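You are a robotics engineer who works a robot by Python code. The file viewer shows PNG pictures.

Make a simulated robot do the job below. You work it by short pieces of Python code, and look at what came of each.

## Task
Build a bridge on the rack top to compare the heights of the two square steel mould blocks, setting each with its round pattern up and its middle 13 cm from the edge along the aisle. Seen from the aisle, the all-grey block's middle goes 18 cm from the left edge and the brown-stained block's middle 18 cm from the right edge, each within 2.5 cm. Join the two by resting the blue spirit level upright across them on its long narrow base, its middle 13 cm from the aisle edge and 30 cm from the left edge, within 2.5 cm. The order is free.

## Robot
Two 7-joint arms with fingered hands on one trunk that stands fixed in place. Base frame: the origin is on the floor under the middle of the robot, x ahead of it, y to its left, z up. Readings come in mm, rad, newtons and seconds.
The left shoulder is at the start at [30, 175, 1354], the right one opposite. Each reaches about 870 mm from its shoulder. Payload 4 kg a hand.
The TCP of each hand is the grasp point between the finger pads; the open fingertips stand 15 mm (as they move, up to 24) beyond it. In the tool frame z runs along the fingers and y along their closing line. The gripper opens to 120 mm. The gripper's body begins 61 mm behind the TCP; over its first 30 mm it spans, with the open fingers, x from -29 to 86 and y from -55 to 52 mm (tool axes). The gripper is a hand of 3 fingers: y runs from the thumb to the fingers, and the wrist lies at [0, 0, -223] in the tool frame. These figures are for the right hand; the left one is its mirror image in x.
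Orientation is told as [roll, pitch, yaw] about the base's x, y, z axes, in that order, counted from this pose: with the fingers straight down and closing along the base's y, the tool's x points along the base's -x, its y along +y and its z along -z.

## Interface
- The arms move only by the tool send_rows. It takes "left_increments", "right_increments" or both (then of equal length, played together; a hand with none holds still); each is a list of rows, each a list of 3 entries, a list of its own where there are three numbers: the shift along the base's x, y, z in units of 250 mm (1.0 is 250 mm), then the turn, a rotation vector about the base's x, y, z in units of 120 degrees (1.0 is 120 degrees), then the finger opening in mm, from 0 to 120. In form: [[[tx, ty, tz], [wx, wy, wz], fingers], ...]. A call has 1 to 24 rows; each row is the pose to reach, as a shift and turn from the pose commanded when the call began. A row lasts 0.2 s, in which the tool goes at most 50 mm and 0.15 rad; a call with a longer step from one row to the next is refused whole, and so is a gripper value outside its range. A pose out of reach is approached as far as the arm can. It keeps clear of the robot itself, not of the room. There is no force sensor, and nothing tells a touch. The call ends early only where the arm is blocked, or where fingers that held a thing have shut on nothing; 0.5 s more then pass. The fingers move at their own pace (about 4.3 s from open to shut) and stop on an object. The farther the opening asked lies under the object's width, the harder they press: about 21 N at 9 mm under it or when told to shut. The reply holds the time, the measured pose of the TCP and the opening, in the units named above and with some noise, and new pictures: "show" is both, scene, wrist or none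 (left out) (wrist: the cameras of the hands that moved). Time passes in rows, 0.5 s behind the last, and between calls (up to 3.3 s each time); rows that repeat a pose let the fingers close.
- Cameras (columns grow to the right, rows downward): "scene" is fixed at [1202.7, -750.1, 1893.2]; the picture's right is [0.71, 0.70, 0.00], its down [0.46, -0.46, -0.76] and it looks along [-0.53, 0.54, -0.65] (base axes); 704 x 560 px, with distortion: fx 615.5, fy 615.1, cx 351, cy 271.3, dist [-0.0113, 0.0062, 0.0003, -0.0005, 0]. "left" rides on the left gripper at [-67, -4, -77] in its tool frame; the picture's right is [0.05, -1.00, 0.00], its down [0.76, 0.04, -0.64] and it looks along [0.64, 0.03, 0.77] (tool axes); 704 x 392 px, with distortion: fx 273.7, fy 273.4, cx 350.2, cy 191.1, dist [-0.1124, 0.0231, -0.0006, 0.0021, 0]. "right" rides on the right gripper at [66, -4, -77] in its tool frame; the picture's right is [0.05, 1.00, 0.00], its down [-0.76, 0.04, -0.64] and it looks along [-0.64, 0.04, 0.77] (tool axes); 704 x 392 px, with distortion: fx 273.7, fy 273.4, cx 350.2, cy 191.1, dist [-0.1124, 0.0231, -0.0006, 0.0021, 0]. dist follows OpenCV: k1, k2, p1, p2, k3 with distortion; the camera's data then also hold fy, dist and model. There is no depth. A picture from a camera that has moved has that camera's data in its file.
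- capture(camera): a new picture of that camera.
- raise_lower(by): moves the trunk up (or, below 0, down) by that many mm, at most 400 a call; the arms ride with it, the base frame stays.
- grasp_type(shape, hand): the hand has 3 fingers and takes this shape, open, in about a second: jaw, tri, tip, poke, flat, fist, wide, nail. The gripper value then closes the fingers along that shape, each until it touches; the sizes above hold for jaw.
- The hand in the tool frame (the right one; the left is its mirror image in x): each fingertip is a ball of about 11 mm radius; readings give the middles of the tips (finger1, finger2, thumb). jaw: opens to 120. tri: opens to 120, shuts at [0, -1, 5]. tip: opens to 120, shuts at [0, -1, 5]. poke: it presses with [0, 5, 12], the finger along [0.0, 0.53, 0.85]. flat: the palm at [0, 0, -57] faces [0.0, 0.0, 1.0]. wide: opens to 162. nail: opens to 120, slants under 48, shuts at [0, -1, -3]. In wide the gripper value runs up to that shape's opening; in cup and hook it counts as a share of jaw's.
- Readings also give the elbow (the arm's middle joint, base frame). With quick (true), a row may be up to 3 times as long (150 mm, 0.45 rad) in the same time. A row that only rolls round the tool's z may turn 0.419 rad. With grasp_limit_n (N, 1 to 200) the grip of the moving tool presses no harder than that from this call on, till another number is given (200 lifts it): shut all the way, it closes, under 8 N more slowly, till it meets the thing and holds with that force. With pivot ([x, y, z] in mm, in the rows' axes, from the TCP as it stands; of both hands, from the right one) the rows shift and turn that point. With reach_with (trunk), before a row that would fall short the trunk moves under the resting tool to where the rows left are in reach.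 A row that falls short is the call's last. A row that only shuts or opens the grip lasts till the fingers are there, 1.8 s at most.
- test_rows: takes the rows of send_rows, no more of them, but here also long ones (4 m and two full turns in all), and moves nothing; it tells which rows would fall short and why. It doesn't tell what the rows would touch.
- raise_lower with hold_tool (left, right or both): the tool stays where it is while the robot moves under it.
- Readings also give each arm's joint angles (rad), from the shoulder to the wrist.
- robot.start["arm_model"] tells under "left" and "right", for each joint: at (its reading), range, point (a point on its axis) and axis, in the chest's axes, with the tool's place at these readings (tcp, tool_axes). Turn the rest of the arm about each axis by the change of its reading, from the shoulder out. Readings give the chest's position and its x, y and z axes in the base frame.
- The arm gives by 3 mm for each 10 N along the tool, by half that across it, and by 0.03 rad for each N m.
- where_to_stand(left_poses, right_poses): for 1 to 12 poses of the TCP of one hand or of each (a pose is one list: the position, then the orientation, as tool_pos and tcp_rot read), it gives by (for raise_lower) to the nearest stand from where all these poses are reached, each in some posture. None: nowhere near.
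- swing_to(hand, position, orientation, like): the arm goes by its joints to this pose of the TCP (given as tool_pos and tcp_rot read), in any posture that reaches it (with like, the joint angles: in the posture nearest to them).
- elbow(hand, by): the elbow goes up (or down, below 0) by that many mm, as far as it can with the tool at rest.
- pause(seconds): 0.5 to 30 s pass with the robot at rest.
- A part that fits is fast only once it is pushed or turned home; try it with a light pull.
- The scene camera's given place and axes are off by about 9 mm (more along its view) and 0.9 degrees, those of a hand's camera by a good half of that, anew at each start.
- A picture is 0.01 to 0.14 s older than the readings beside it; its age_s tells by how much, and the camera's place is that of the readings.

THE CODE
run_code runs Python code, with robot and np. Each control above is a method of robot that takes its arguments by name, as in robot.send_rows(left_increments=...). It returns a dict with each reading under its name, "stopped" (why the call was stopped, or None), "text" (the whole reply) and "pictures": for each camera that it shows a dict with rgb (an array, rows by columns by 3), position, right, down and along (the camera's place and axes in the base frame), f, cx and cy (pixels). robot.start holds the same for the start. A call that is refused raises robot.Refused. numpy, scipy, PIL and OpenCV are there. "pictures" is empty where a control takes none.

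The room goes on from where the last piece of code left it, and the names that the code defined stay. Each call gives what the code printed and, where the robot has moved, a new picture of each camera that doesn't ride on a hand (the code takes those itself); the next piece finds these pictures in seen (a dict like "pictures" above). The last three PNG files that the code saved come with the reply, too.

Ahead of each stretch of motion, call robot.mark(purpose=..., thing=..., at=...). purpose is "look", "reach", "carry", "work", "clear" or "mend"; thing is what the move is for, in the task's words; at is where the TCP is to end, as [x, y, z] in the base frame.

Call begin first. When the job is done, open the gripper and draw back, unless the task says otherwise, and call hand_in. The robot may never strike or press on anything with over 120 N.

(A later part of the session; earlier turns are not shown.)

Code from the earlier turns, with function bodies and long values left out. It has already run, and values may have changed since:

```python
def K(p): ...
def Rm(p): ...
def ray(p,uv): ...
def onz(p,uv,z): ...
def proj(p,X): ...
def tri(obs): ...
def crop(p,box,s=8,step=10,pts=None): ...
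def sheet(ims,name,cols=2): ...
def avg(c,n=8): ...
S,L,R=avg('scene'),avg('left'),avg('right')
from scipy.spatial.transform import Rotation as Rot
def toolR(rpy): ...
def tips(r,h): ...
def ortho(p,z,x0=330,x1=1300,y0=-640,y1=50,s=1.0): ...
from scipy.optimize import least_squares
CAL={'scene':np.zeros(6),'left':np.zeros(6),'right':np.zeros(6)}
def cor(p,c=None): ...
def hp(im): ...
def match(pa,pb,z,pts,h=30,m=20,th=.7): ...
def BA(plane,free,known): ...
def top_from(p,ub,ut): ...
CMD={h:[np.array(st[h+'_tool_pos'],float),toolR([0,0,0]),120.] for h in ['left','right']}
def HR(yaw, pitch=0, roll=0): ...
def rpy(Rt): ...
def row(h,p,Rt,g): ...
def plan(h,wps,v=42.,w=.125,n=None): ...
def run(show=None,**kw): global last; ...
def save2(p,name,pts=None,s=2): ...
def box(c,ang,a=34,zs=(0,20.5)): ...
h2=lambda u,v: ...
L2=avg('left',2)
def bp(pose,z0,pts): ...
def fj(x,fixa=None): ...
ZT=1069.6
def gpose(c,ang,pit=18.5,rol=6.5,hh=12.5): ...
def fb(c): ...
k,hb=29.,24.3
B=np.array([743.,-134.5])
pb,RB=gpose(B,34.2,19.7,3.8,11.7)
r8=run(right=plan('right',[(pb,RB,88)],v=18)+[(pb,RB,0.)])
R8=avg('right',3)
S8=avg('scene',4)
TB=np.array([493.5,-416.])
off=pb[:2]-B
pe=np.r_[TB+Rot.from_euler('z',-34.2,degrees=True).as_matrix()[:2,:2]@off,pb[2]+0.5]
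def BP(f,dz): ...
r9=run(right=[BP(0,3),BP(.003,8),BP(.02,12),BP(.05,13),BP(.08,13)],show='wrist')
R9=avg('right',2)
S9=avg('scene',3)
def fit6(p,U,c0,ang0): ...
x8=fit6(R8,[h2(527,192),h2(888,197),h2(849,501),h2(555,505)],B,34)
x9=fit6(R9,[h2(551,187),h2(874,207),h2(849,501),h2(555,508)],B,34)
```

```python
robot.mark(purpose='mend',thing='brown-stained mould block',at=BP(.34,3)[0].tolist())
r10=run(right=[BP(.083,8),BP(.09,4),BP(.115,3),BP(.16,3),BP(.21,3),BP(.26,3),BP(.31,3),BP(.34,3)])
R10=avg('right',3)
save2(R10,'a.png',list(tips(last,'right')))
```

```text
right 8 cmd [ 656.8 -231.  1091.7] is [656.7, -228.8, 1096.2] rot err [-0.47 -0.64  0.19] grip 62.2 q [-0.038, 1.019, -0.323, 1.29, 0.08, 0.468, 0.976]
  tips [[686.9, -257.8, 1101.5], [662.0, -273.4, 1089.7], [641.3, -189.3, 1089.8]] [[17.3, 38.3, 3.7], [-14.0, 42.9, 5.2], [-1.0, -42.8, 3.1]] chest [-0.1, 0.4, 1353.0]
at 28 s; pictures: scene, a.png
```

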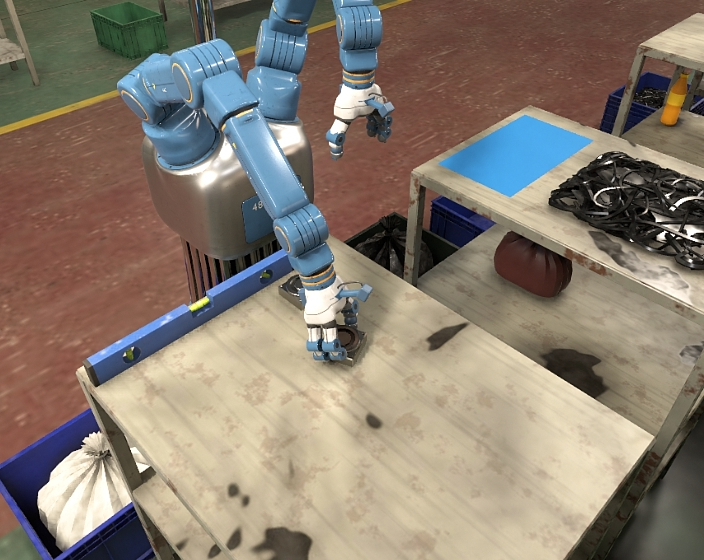

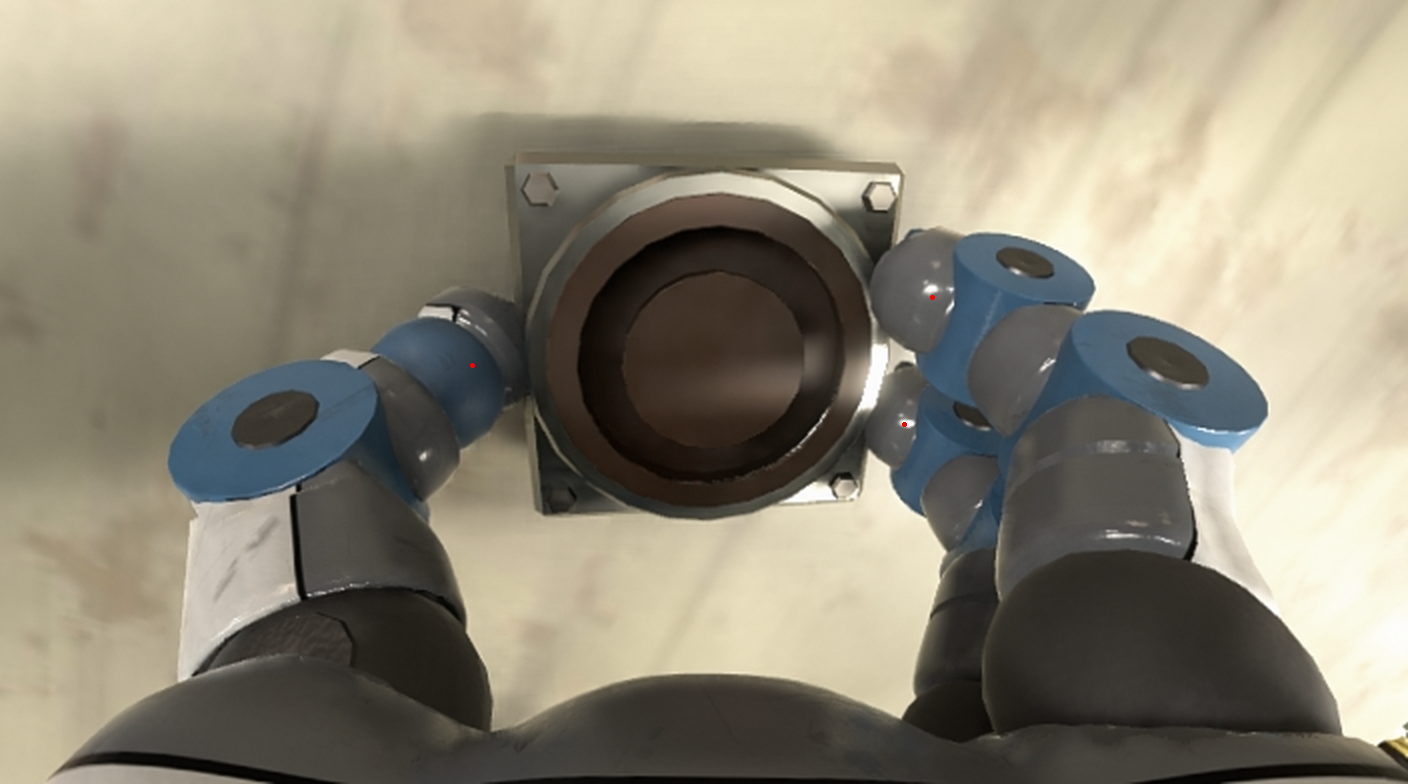

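```python
x10=fit6(R10,[h2(539,189),h2(880,196),h2(844,487),h2(562,499)],[657,-229],22)
B2=x10[:2].copy();a2=x10[3]
pb2,RB2=gpose(B2,a2,2,1.5,11.)
pb2[2]=1086.
print(robot.test_rows(right_increments=[row('right',pb2,RB2,88)])['text'])
p0,Rr,_=CMD['right']
if abs(x10[4])<4 and abs(x10[5])<4:
    robot.mark(purpose='mend',thing='brown-stained mould block',at=pb2.tolist())
    from scipy.spatial.transform import Slerp
    sl=Slerp([0,1],Rot.from_matrix([Rr,RB2]))
    path=[(p0+[0,0,2],Rr,88.),(p0+[0,0,3],Rr,88.)]
    for f,z in [(.05,1095),(.25,1095),(.55,1094),(.85,1091),(1,1088),(1,1086)]:
        path.append((np.r_[(p0+(pb2-p0)*f)[:2],z],sl(f).as_matrix(),88.))
    path.append((pb2,RB2,0.))
    r11=run(right=path)
    R11=avg('right',3); save2(R11,'a.png',list(tips(last,'right')))
```

```text
[ 6.6050e+02 -2.2860e+02  1.0687e+03  2.2800e+01 -1.0000e-01  1.6000e+00] 0.13 bottom corners z [1069.7 1067.7 1067.6 1069.6]
pose [ 660.5 -229.  1085.8] tips [12.4 11.4 11. ] reach 624.1 finger line 22.8
every row is in reach
right fingertips at the last pose, as now bent (base frame): [[691.0, -258.0, 1084.0], [664.0, -274.0, 1082.0], [644.0, -189.0, 1082.0]]
right 9 cmd [ 660.5 -229.  1086. ] is [658.9, -228.7, 1087.7] rot err [ 0.17  0.07 -0.22] grip 63.9 q [-0.035, 1.281, -0.403, 0.735, 0.038, 1.075, 1.08]
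  tips [[690.4, -261.8, 1085.2], [661.8, -274.6, 1082.6], [642.5, -188.6, 1083.8]] [[16.2, 42.6, 4.0], [-15.1, 43.4, 5.6], [0.1, -43.4, 2.9]] chest [-0.3, 0.3, 1353.0]
at 32 s; pictures: scene, a.png
```

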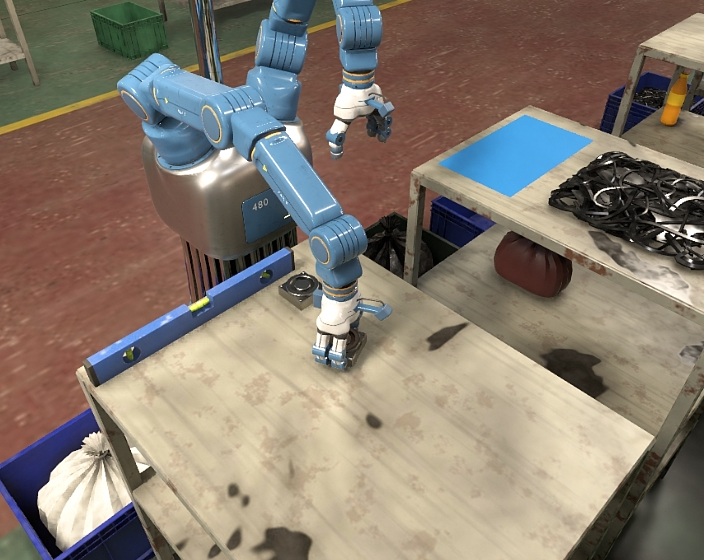

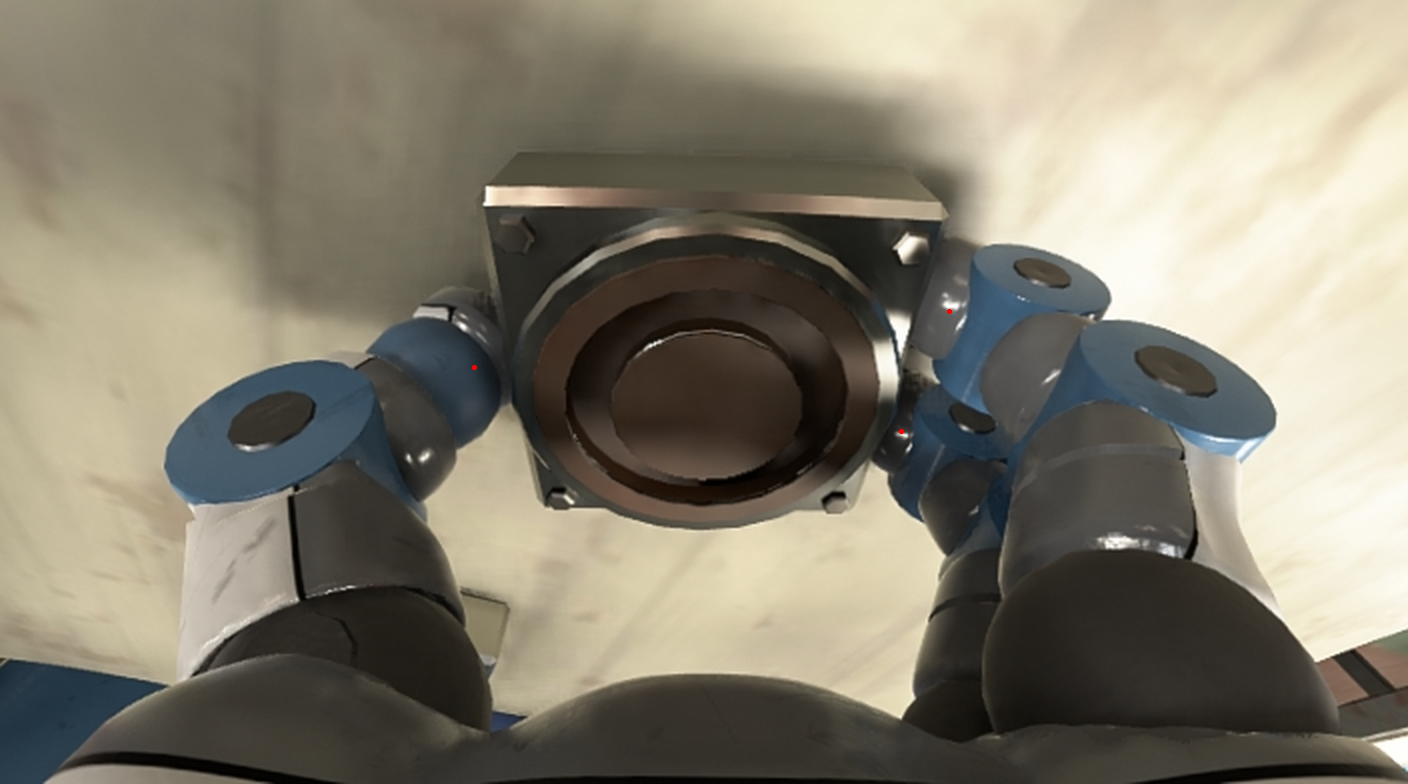

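```python
x11=fit6(R11,[h2(514,235),h2(913,249),h2(837,504),h2(559,500)],B2,22)
pe=np.array([493.5,-416.,1087.5])
def BP2(f,z): return (np.r_[(pb2+(pe-pb2)*f)[:2],z],HR(a2*(1-f)-180,2,-1.5),0.)
robot.mark(purpose='carry',thing='brown-stained mould block',at=pe.tolist())
fs=[(0,1090),(.005,1095),(.03,1099),(.085,1101),(.17,1101),(.27,1101),(.38,1101),(.5,1101),(.62,1101),(.73,1101),(.83,1101),(.915,1100),(.97,1098),(.995,1094),(1,1090),(1,1087.5)]
r12=run(right=[BP2(*x) for x in fs])
R12=avg('right',3);S12=avg('scene',4); save2(R12,'a.png',box(TB,0,35,(0,22)))
crop(S12,(60,230,340,410),4,20,pts=proj(cor(S12),box(TB,0,35,(0,22)))).save('b.png')
```

```text
[ 6.6090e+02 -2.2840e+02  1.0685e+03  2.2700e+01 -1.0000e-01 -1.0000e-01] 0.26 bottom corners z [1068.5 1068.6 1068.5 1068.4]
right 16 cmd [ 493.5 -416.  1087.5] is [493.3, -416.5, 1087.3] rot err [ 0.13  0.22 -0.2 ] grip 63.9 q [0.147, 0.829, -0.513, 1.517, 0.089, 0.658, 1.035]
  tips [[507.6, -460.1, 1084.6], [478.2, -460.0, 1082.3], [493.7, -373.2, 1083.4]] [[14.4, 43.5, 4.2], [-15.1, 43.4, 5.6], [0.1, -43.4, 2.9]] chest [1.6, -0.8, 1353.5]
at 36 s; pictures: scene, a.png, b.png
```

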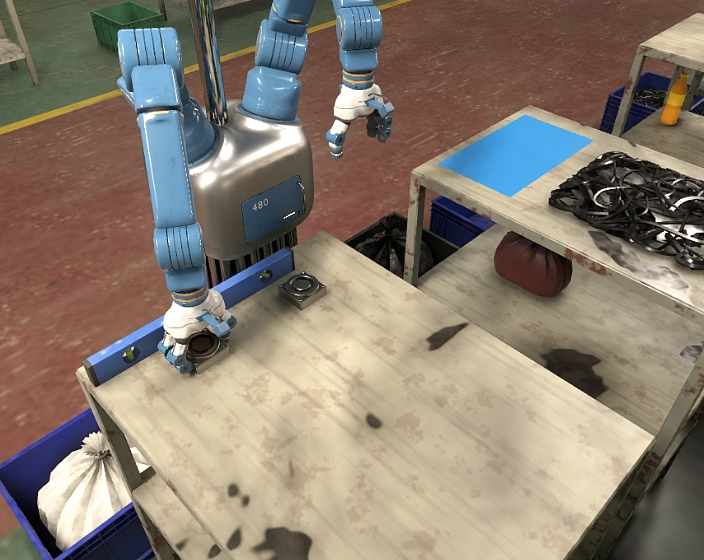

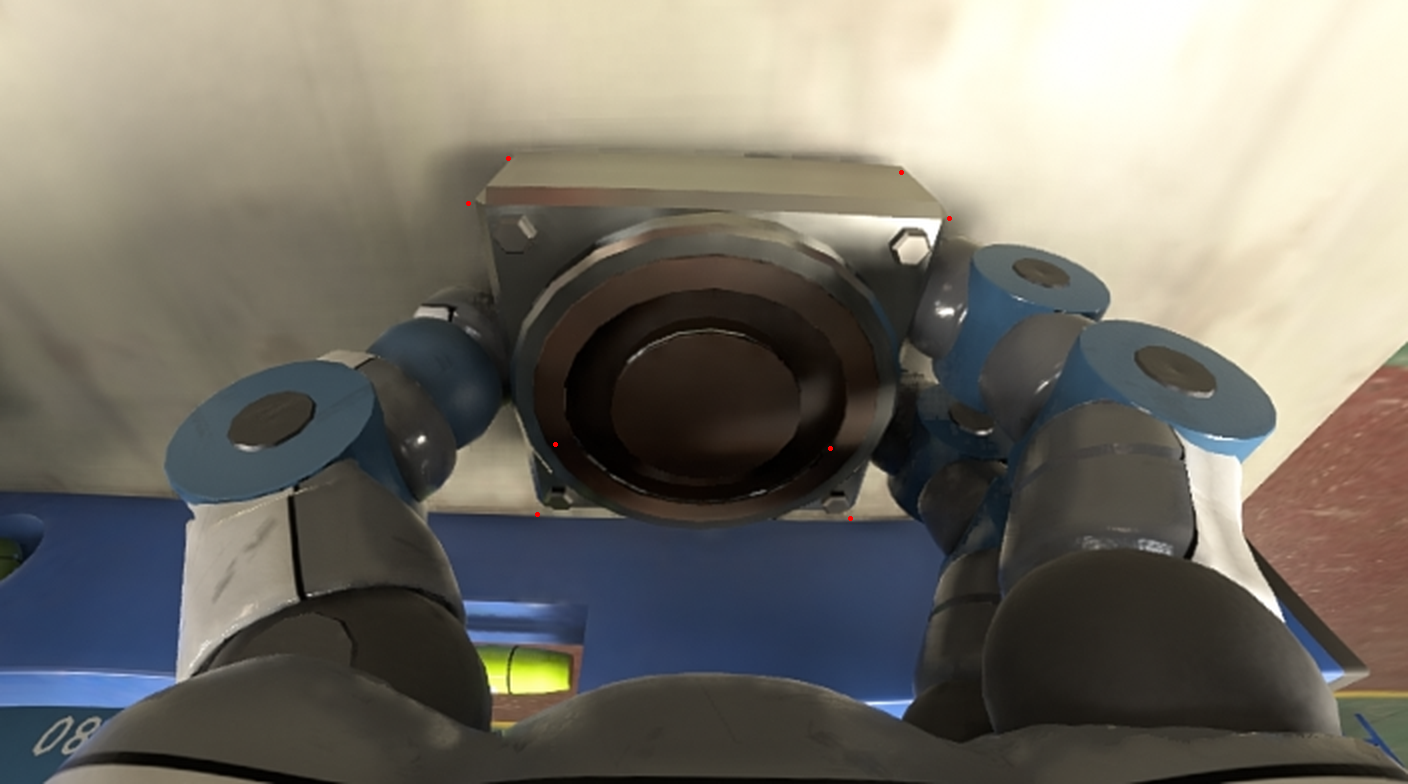

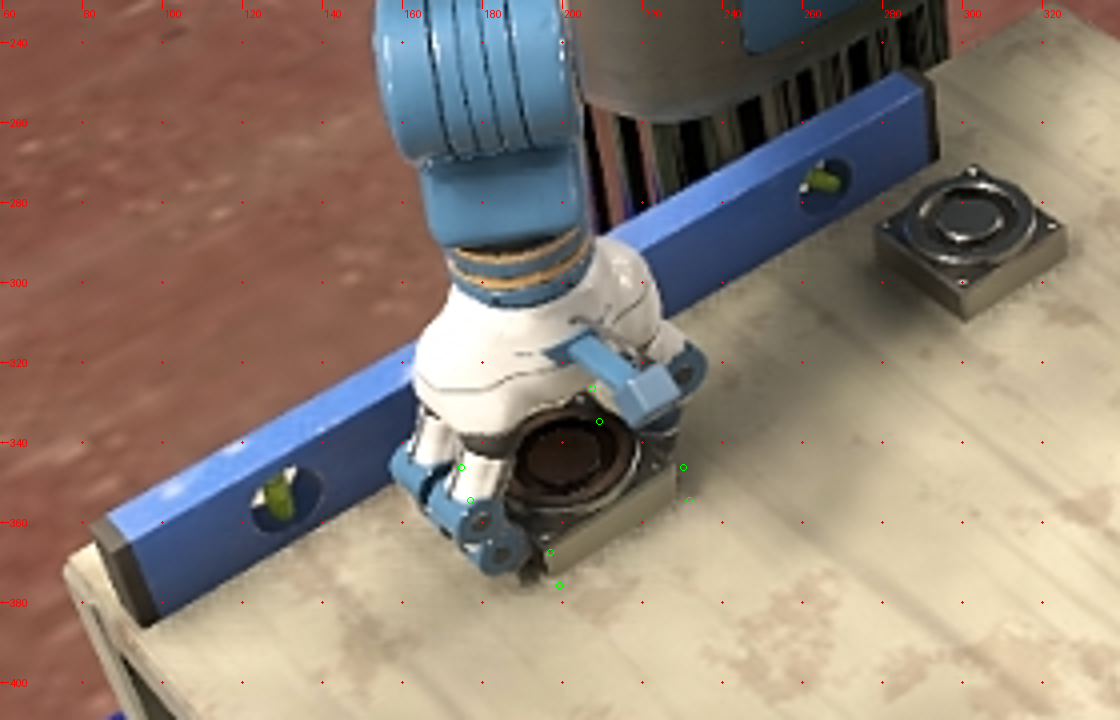

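```python
def onx(p,uv,x):
    o,d=ray(p,uv); return o+d*(x-o[0])/d[0]
q=cor(R12)
print('level foot',[onz(q,h2(*u),ZT-1).round(1) for u in [(30,493),(470,514),(900,519)]])
print('notch',[onx(q,h2(*u),426).round(1) for u in [(588,604),(480,601),(580,690)]])
RL=HR(-270,0,-1)
pl_=np.array([416,-363,1150.])
R0b=CMD['right'][1]
path=[(pe+[0,0,-1.5],R0b,88.),(pe+[0,0,-1.5],R0b,88.)]
save=list(CMD['right']); CMD['right']=list(path[-1])
p2=plan('right',[(pe+[0,0,30],R0b,88),(pe+[-4,3,62],HR(-186,2,-1.5),84),([440,-379,1160],HR(-243,.5,-1),62),(pl_,RL,52)],v=28,w=.145)
CMD['right']=save
print(len(p2),[x[0].round().tolist() for x in p2])
t=robot.test_rows(right_increments=[row('right',*x) for x in p2+[(pl_-[0,0,50],RL,50),([494,-300,1135],RL,50)]])['text'];print(t)
if 'every row is in reach' in t:
    robot.mark(purpose='clear',thing='brown-stained mould block',at=(pe+[0,0,30]).tolist())
    run(right=[(pe+[0,0,-1.5],R0b,0.),(pe+[0,0,-1.5],R0b,88.)])
    robot.mark(purpose='reach',thing='blue spirit level',at=[416,-363,1100])
    r13=run(right=p2)
    R13=avg('right',3);S13=avg('scene',4)
    LV=[(x,y,z) for x in (405,425.5) for y in (-591,-450,-400,-367.5,-335,-290,-143.6) for z in (1121,)]
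    save2(R13,'a.png',box(TB,0,35,(0,22))+LV+box(np.array([494.5,-184.5]),0,35,(0,22)))
    crop(S13,(60,220,340,400),4,20,pts=proj(cor(S13),box(TB,0,35,(0,22))+list(tips(last,'right')))).save('b.png')
```

```text
level foot [array([ 428.7, -207.4, 1068.6]), array([ 428. , -351.9, 1068.6]), array([ 427.8, -478.6, 1068.6])]
notch [array([ 426. , -389.6, 1094.8]), array([ 426. , -361.5, 1094.9]), array([ 426. , -390.4, 1116.6])]
15 [[494.0, -416.0, 1096.0], [494.0, -416.0, 1117.0], [491.0, -414.0, 1143.0], [486.0, -410.0, 1152.0], [479.0, -406.0, 1155.0], [473.0, -401.0, 1157.0], [466.0, -396.0, 1158.0], [459.0, -392.0, 1159.0], [452.0, -387.0, 1160.0], [445.0, -382.0, 1160.0], [438.0, -378.0, 1160.0], [431.0, -373.0, 1158.0], [424.0, -368.0, 1155.0], [419.0, -365.0, 1152.0], [416.0, -363.0, 1150.0]]
every row is in reach
right fingertips at the last pose, as now bent (base frame): [[451.0, -315.0, 1132.0], [451.0, -285.0, 1131.0], [538.0, -300.0, 1131.0]]
right 2 cmd [ 493.5 -416.  1086. ] is [493.4, -416.0, 1086.6] rot err [ 0.18  0.22 -0.2 ] grip 88.5 q [0.15, 0.836, -0.51, 1.511, 0.091, 0.658, 1.033]
  tips [[509.7, -469.8, 1083.2], [478.6, -471.1, 1083.0], [493.8, -360.0, 1082.1]] [[16.4, 53.6, 5.1], [-14.7, 55.1, 4.4], [0.1, -56.1, 3.2]] chest [-0.2, -0.3, 1353.9]
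right 15 cmd [ 416. -363. 1150.] is [416.5, -362.8, 1151.5] rot err [ 0.06  0.15 -0.1 ] grip 51.8 q [-0.326, 0.721, -1.004, 1.894, 0.44, 0.689, 2.327]
  tips [[379.9, -377.7, 1147.5], [379.9, -348.3, 1148.2], [454.4, -362.8, 1145.7]] [[15.0, 36.5, 4.7], [-14.4, 36.6, 4.0], [-0.1, -38.0, 5.0]] chest [0.1, -0.5, 1353.8]
at 41 s; pictures: scene, a.png, b.png
```

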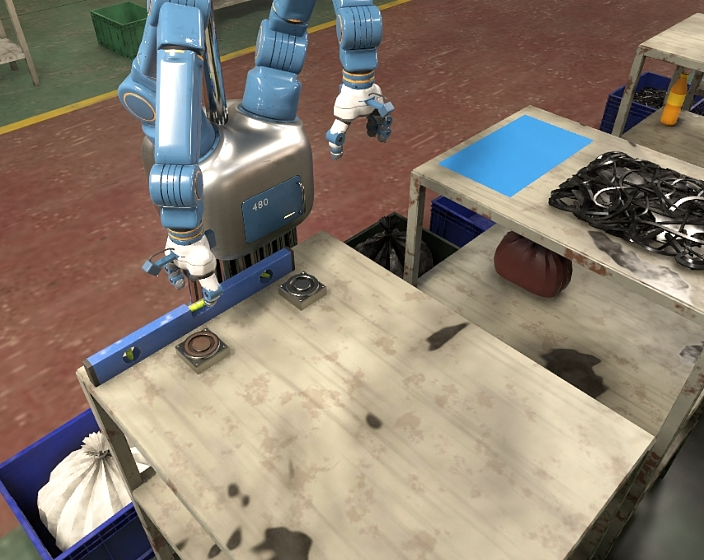

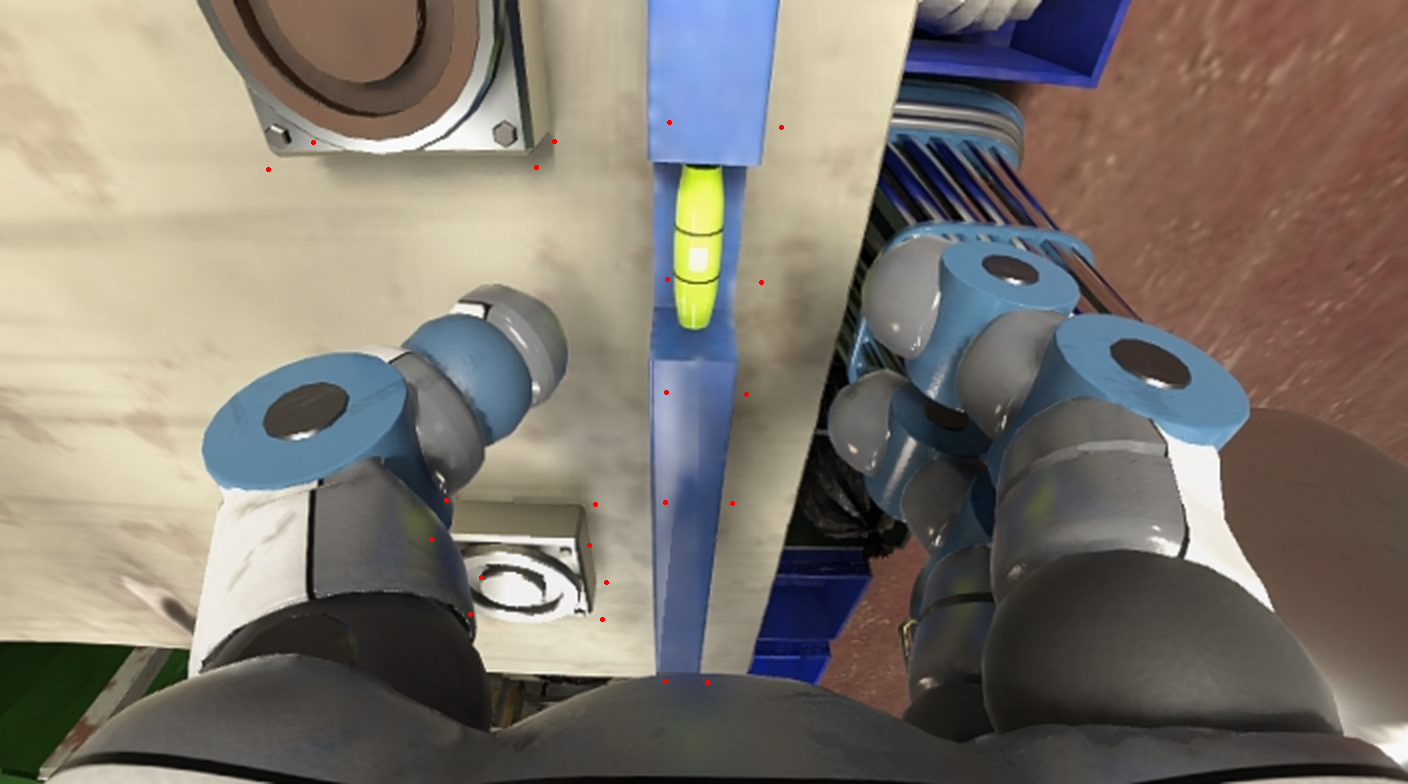

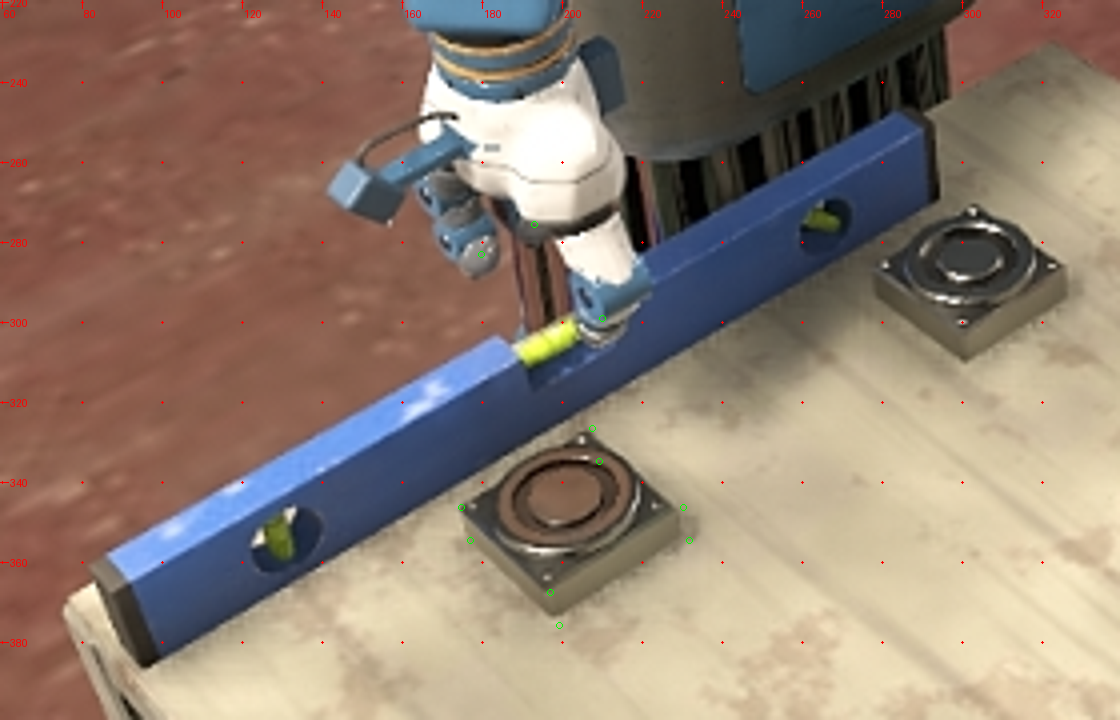

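```python
q=cor(R13)
def ony(p,uv,y):
    o,d=ray(p,uv); return o+d*(y-o[1])/d[1]
T=[onz(q,h2(*u),1121) for u in [(649,162),(762,166),(651,360),(736,362),(650,2),(780,2),(657,672),(701,672)]]
print(np.round(T,1))
print('floor',[ony(q,h2(*u),T[2][1]).round(1) for u in [(655,308),(733,310)]])
print('tri',tri([(q,h2(649,162)),(cor(S13),(189.5,309))]),tri([(q,h2(762,166)),(cor(S13),(184,303.3))]))
print('edge',[onz(q,h2(*u),ZT).round(1) for u in [(916,5),(864,250),(797,495),(749,672)]],'left edge',[onz(q,h2(*u),ZT).round(1) for u in [(30,642),(600,674)]])
print('brown',[onz(q,h2(*u),ZT+24).round(1) for u in [(277,134),(504,133)]])
sheet([crop(R13,(310,70,400,195),7),crop(S,(175,285,225,325),16)],'a.png')
```

```text
[[ 429.1 -392.5 1121. ]
 [ 407.7 -392.6 1121. ]
 [ 429.1 -345.1 1121. ]
 [ 408.6 -345.2 1121. ]
 [ 428.9 -419.  1121. ]
 [ 407.8 -420.  1121. ]
 [ 429.5 -155.7 1121. ]
 [ 408.4 -156.1 1121. ]]
floor [array([ 429.2, -345.1, 1097.8]), array([ 407.8, -345.1, 1097.7])]
tri (array([ 428.8, -393.8, 1124.9]), [0.0, 0.0]) (array([ 408.3, -392.9, 1124.4]), [0.7, 0.7])
edge [array([ 366.7, -418.6, 1069.6]), array([ 365.1, -351.2, 1069.6]), array([ 366.8, -228.9, 1069.6]), array([ 366.7,  -22.4, 1069.6])] left edge [array([ 922.6,  -14.5, 1069.6]), array([ 474.2,  -16.2, 1069.6])]
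brown [array([ 520.8, -390.1, 1093.6]), array([ 464.5, -389.7, 1093.6])]
at 41 s; pictures: a.png
```

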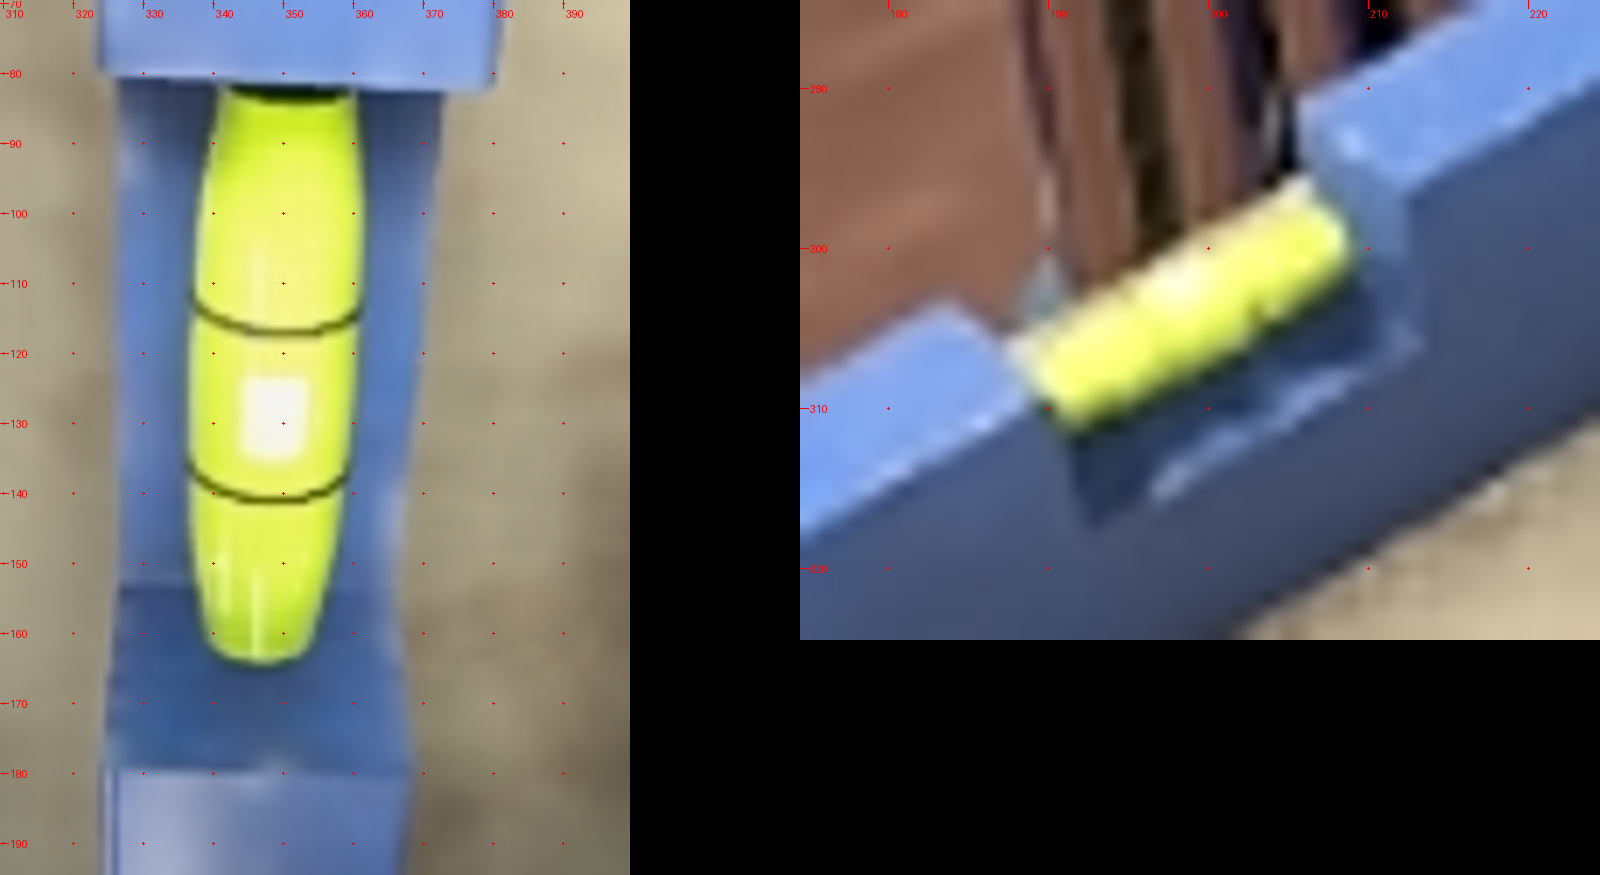

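```python
RL=HR(-270,0,-2.5)
pv=np.array([418.,-364.5,1093.])
robot.mark(purpose='reach',thing='blue spirit level',at=pv.tolist())
r14=run(right=plan('right',[(pv,RL,39)],v=18)+[(pv,RL,0.)])
R14=avg('right',3);S14=avg('scene',3)
save2(R14,'a.png')
crop(S14,(60,220,340,400),4,20).save('b.png')
```

```text
right 6 cmd [ 418.  -364.5 1093. ] is [419.5, -363.8, 1091.2] rot err [-0.11  0.14  0.07] grip 17.7 q [-0.199, 0.841, -0.894, 1.854, 0.515, 0.609, 2.279]
  tips [[399.9, -379.4, 1087.5], [399.7, -349.1, 1087.3], [438.5, -363.9, 1087.2]] [[15.6, 19.4, 4.6], [-14.7, 19.6, 4.8], [0.1, -19.2, 3.1]] chest [0.8, -0.1, 1354.7]
at 45 s; pictures: scene, a.png, b.png
```

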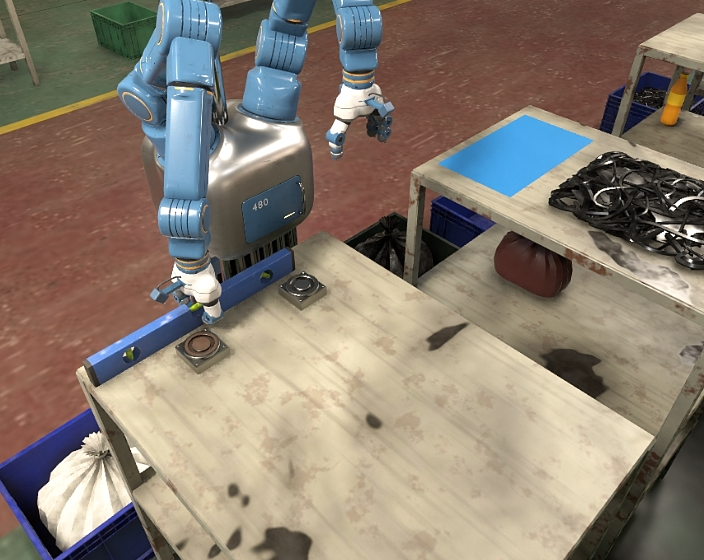

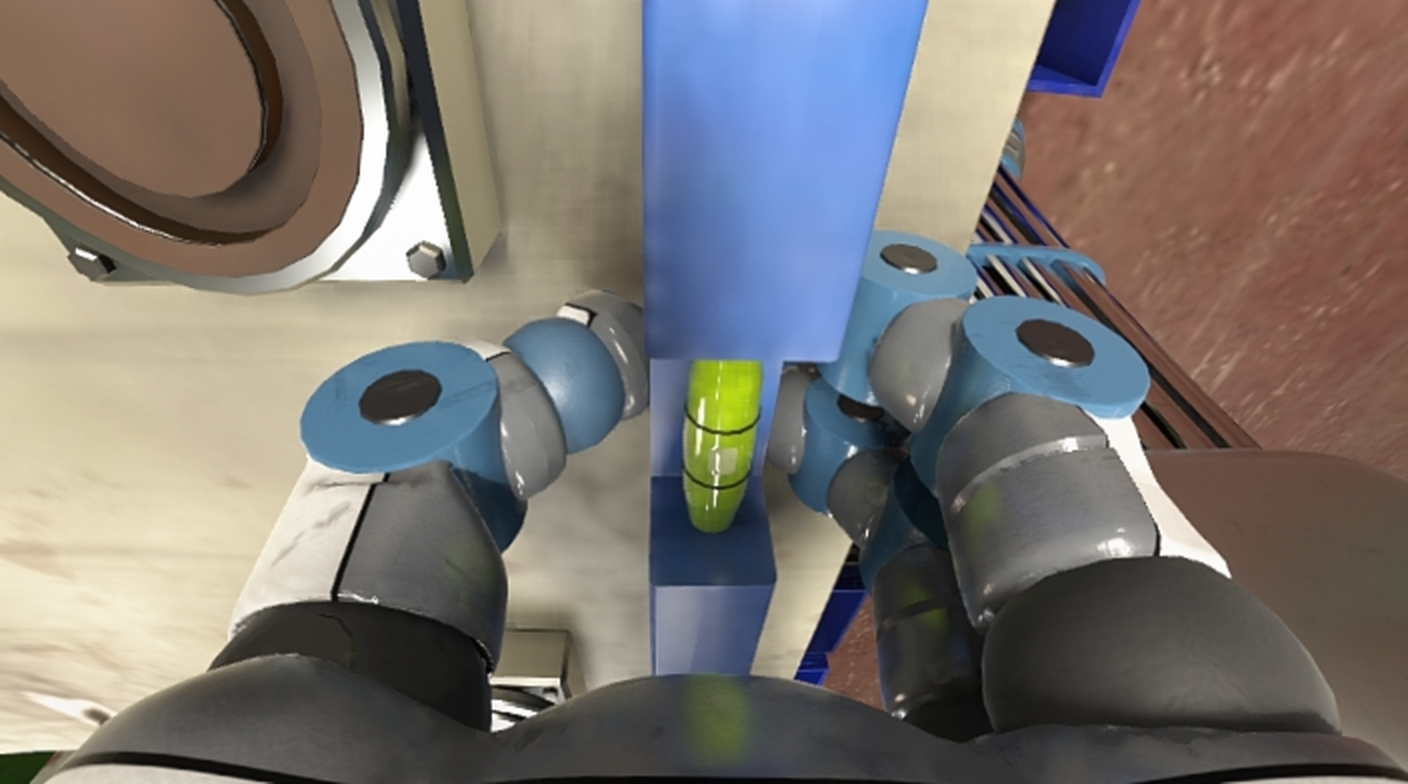

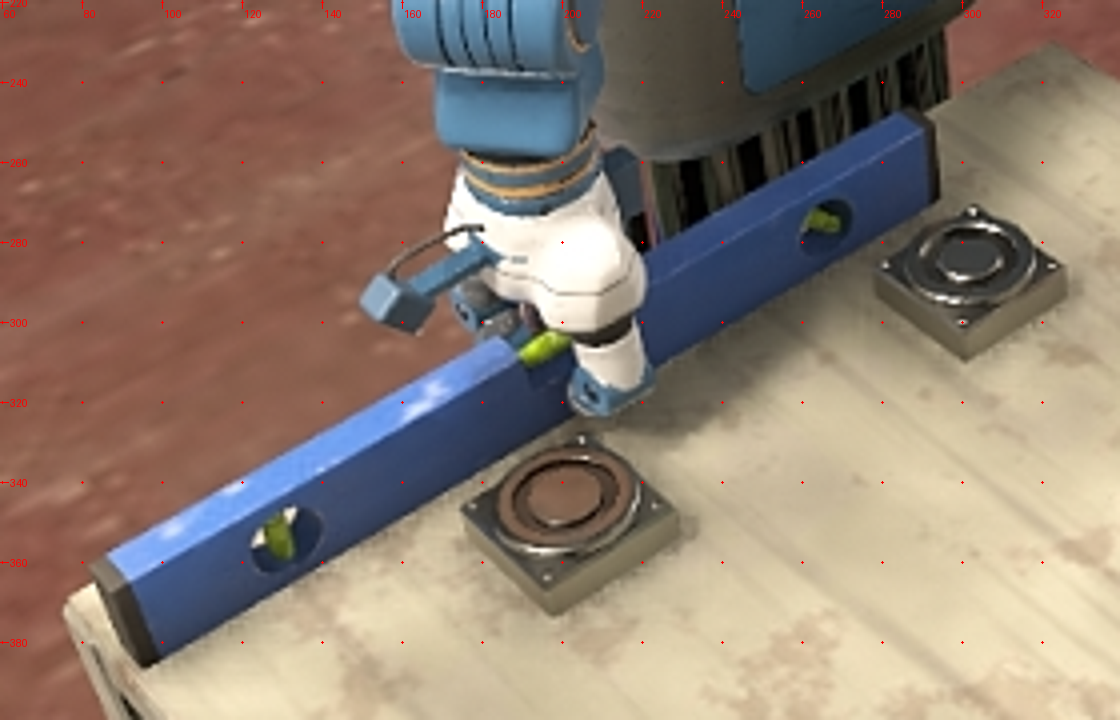

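```python
def ringh(p,c,U,z0):
    def f(x): return [np.linalg.norm(onz(cor(p),h2(*u),x[0])[:2]-c)-x[1] for u in U]
    m_=least_squares(f,[1097,30]); return round(m_.x[0]-z0,1),round(m_.x[1],1),np.std(m_.fun).round(2)
print('grey ring',ringh(L2,np.array([604.04,-90.22]),[(715,230),(720,538),(518,385),(917,380)],1069.6),'boss',ringh(L2,np.array([604.04,-90.22]),[(715,345),(718,482),(623,410),(811,408)],1069.6))
print('brown ring',ringh(R11,x11[:2],[(712,255),(705,522),(534,385),(880,392)],x11[2]),'boss',ringh(R11,x11[:2],[(710,333),(706,479),(611,404),(802,408)],x11[2]))
pq=np.array([495.,-299.,1093.+27])
robot.mark(purpose='carry',thing='blue spirit level',at=pq.tolist())
def LP(f,dz): return (np.r_[(pv+(pq-pv)*f)[:2],pv[2]+dz],RL,0.)
r15=run(right=[LP(*x) for x in [(0,4),(0,14),(.01,28),(.04,41),(.14,50),(.32,54),(.54,54),(.75,52),(.91,48),(.98,43),(1,39)]])
R15=avg('right',3);S15=avg('scene',3);L15=avg('left',3)
save2(R15,'a.png');save2(L15,'c.png')
d=np.array(r15['right_tool_pos'])-r14['right_tool_pos']
LC=np.array([(403.7,-591.1,1120.9),(424.9,-591.2,1121.8),(406,-143.6,1121.5),(426.1,-143.7,1120.4),(425.8,-143.4,1069.5),(424.9,-591.2,1069.5)])
crop(S15,(100,210,380,400),5,20,pts=proj(cor(S15),LC+d)).save('b.png')
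```

```text
grey ring (np.float64(28.0), np.float64(31.6), np.float64(0.08)) boss (np.float64(28.4), np.float64(14.8), np.float64(0.31))
brown ring (np.float64(29.3), np.float64(28.8), np.float64(0.06)) boss (np.float64(29.1), np.float64(16.1), np.float64(0.11))
right 11 cmd [ 495. -299. 1132.] is [495.3, -297.8, 1133.8] rot err [-0.06  0.08 -0.05] grip 17.7 q [-0.374, 0.937, -0.946, 1.635, 0.501, 0.829, 2.519]
  tips [[475.7, -313.4, 1130.1], [475.5, -283.1, 1129.9], [514.3, -297.9, 1129.8]] [[15.6, 19.4, 4.6], [-14.7, 19.6, 4.8], [0.1, -19.2, 3.1]] chest [0.9, -0.1, 1354.7]
at 47 s; pictures: scene, a.png, c.png, b.png
```

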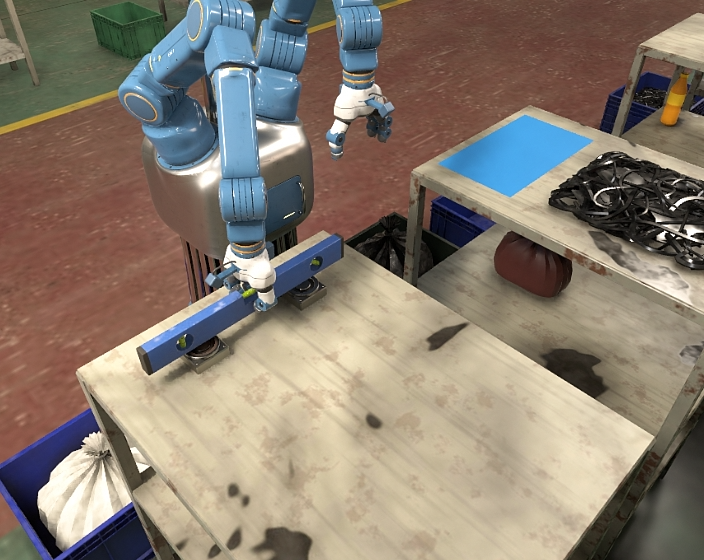

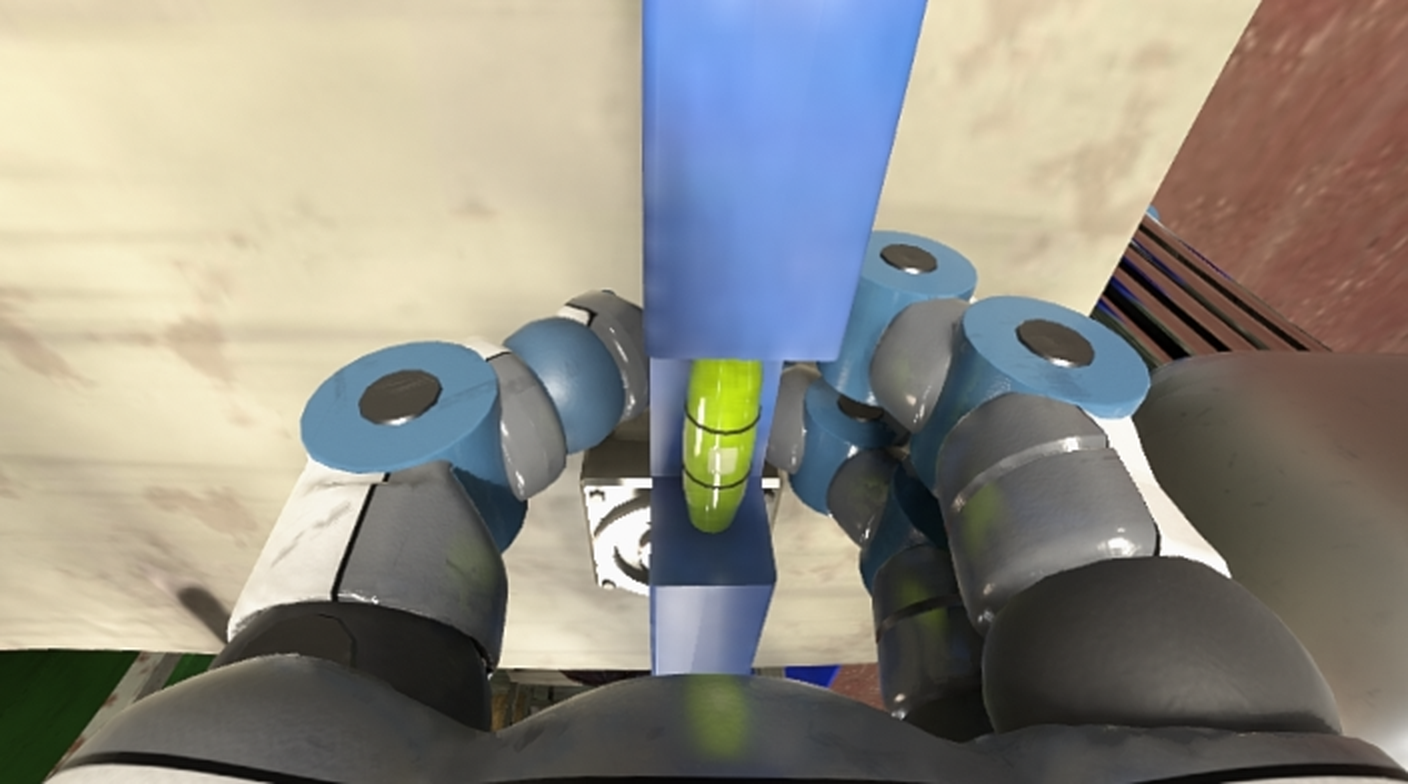

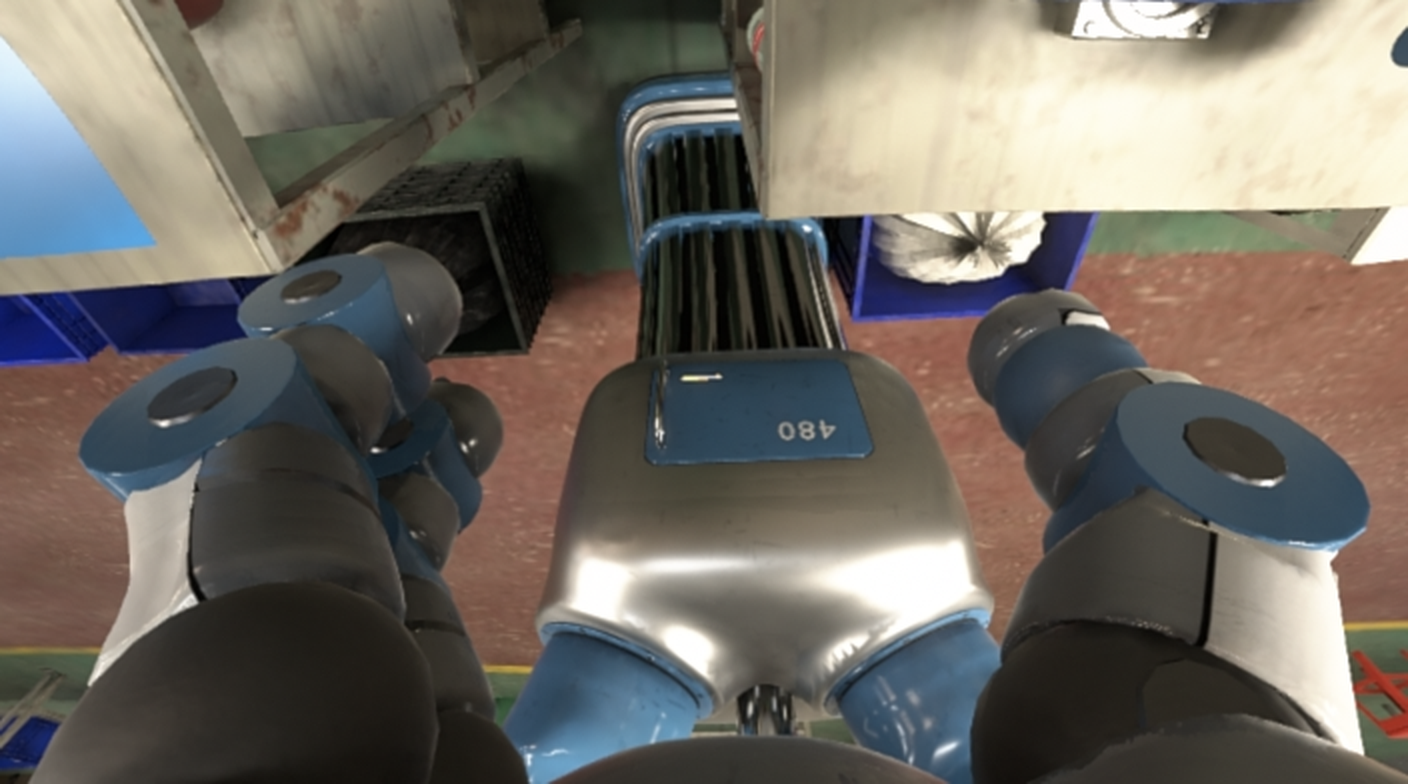

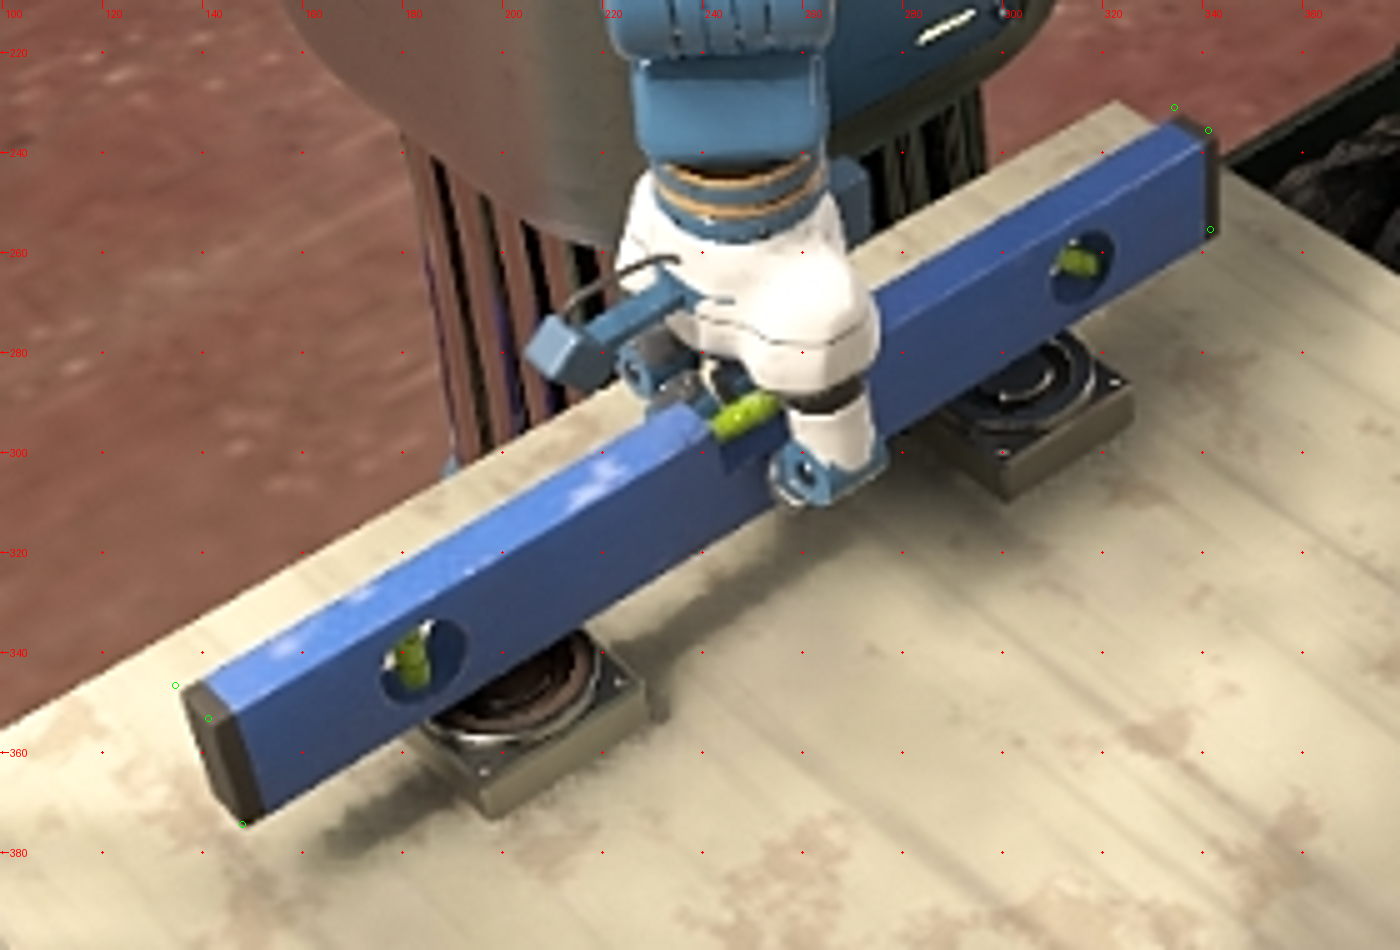

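```python
robot.mark(purpose='carry',thing='blue spirit level',at=[495,-299,1119])
r16=run(right=[LP(1,35),LP(1,30),LP(1,27),LP(1,25.5)])
R16=avg('right',2);S16=avg('scene',3)
pz=CMD['right'][0].copy()
if r16['right_tool_pos'][2]<1121.5:
    robot.mark(purpose='clear',thing='blue spirit level',at=[400,-380,1300])
    r17=run(right=[(pz,RL,52.)])
    R17=avg('right',2);S17=avg('scene',3)
    save2(R17,'a.png')
    sheet([crop(p,(120,220,360,395),4,20) for p in (S16,S17)],'b.png')
```

```text
right 4 cmd [ 495.  -299.  1118.5] is [496.2, -298.6, 1120.1] rot err [-0.23 -0.09 -0.1 ] grip 17.8 q [-0.354, 0.956, -0.927, 1.641, 0.517, 0.799, 2.506]
  tips [[475.6, -313.2, 1117.8], [476.4, -283.9, 1116.1], [515.3, -298.7, 1116.2]] [[14.6, 20.5, 3.2], [-14.7, 19.6, 4.8], [0.1, -19.2, 3.1]] chest [0.7, 0.2, 1354.8]
right 1 cmd [ 495.  -299.  1118.5] is [494.5, -297.6, 1117.5] rot err [-0.17 -0.09 -0.05] grip 51.6 q [-0.351, 0.958, -0.925, 1.639, 0.517, 0.798, 2.506]
  tips [[458.5, -312.3, 1114.4], [458.0, -283.2, 1113.9], [531.9, -298.1, 1112.7]] [[14.7, 35.8, 4.7], [-14.4, 36.3, 5.1], [0.5, -37.6, 3.2]] chest [0.5, 0.2, 1354.7]
at 50 s; pictures: scene, a.png, b.png
```

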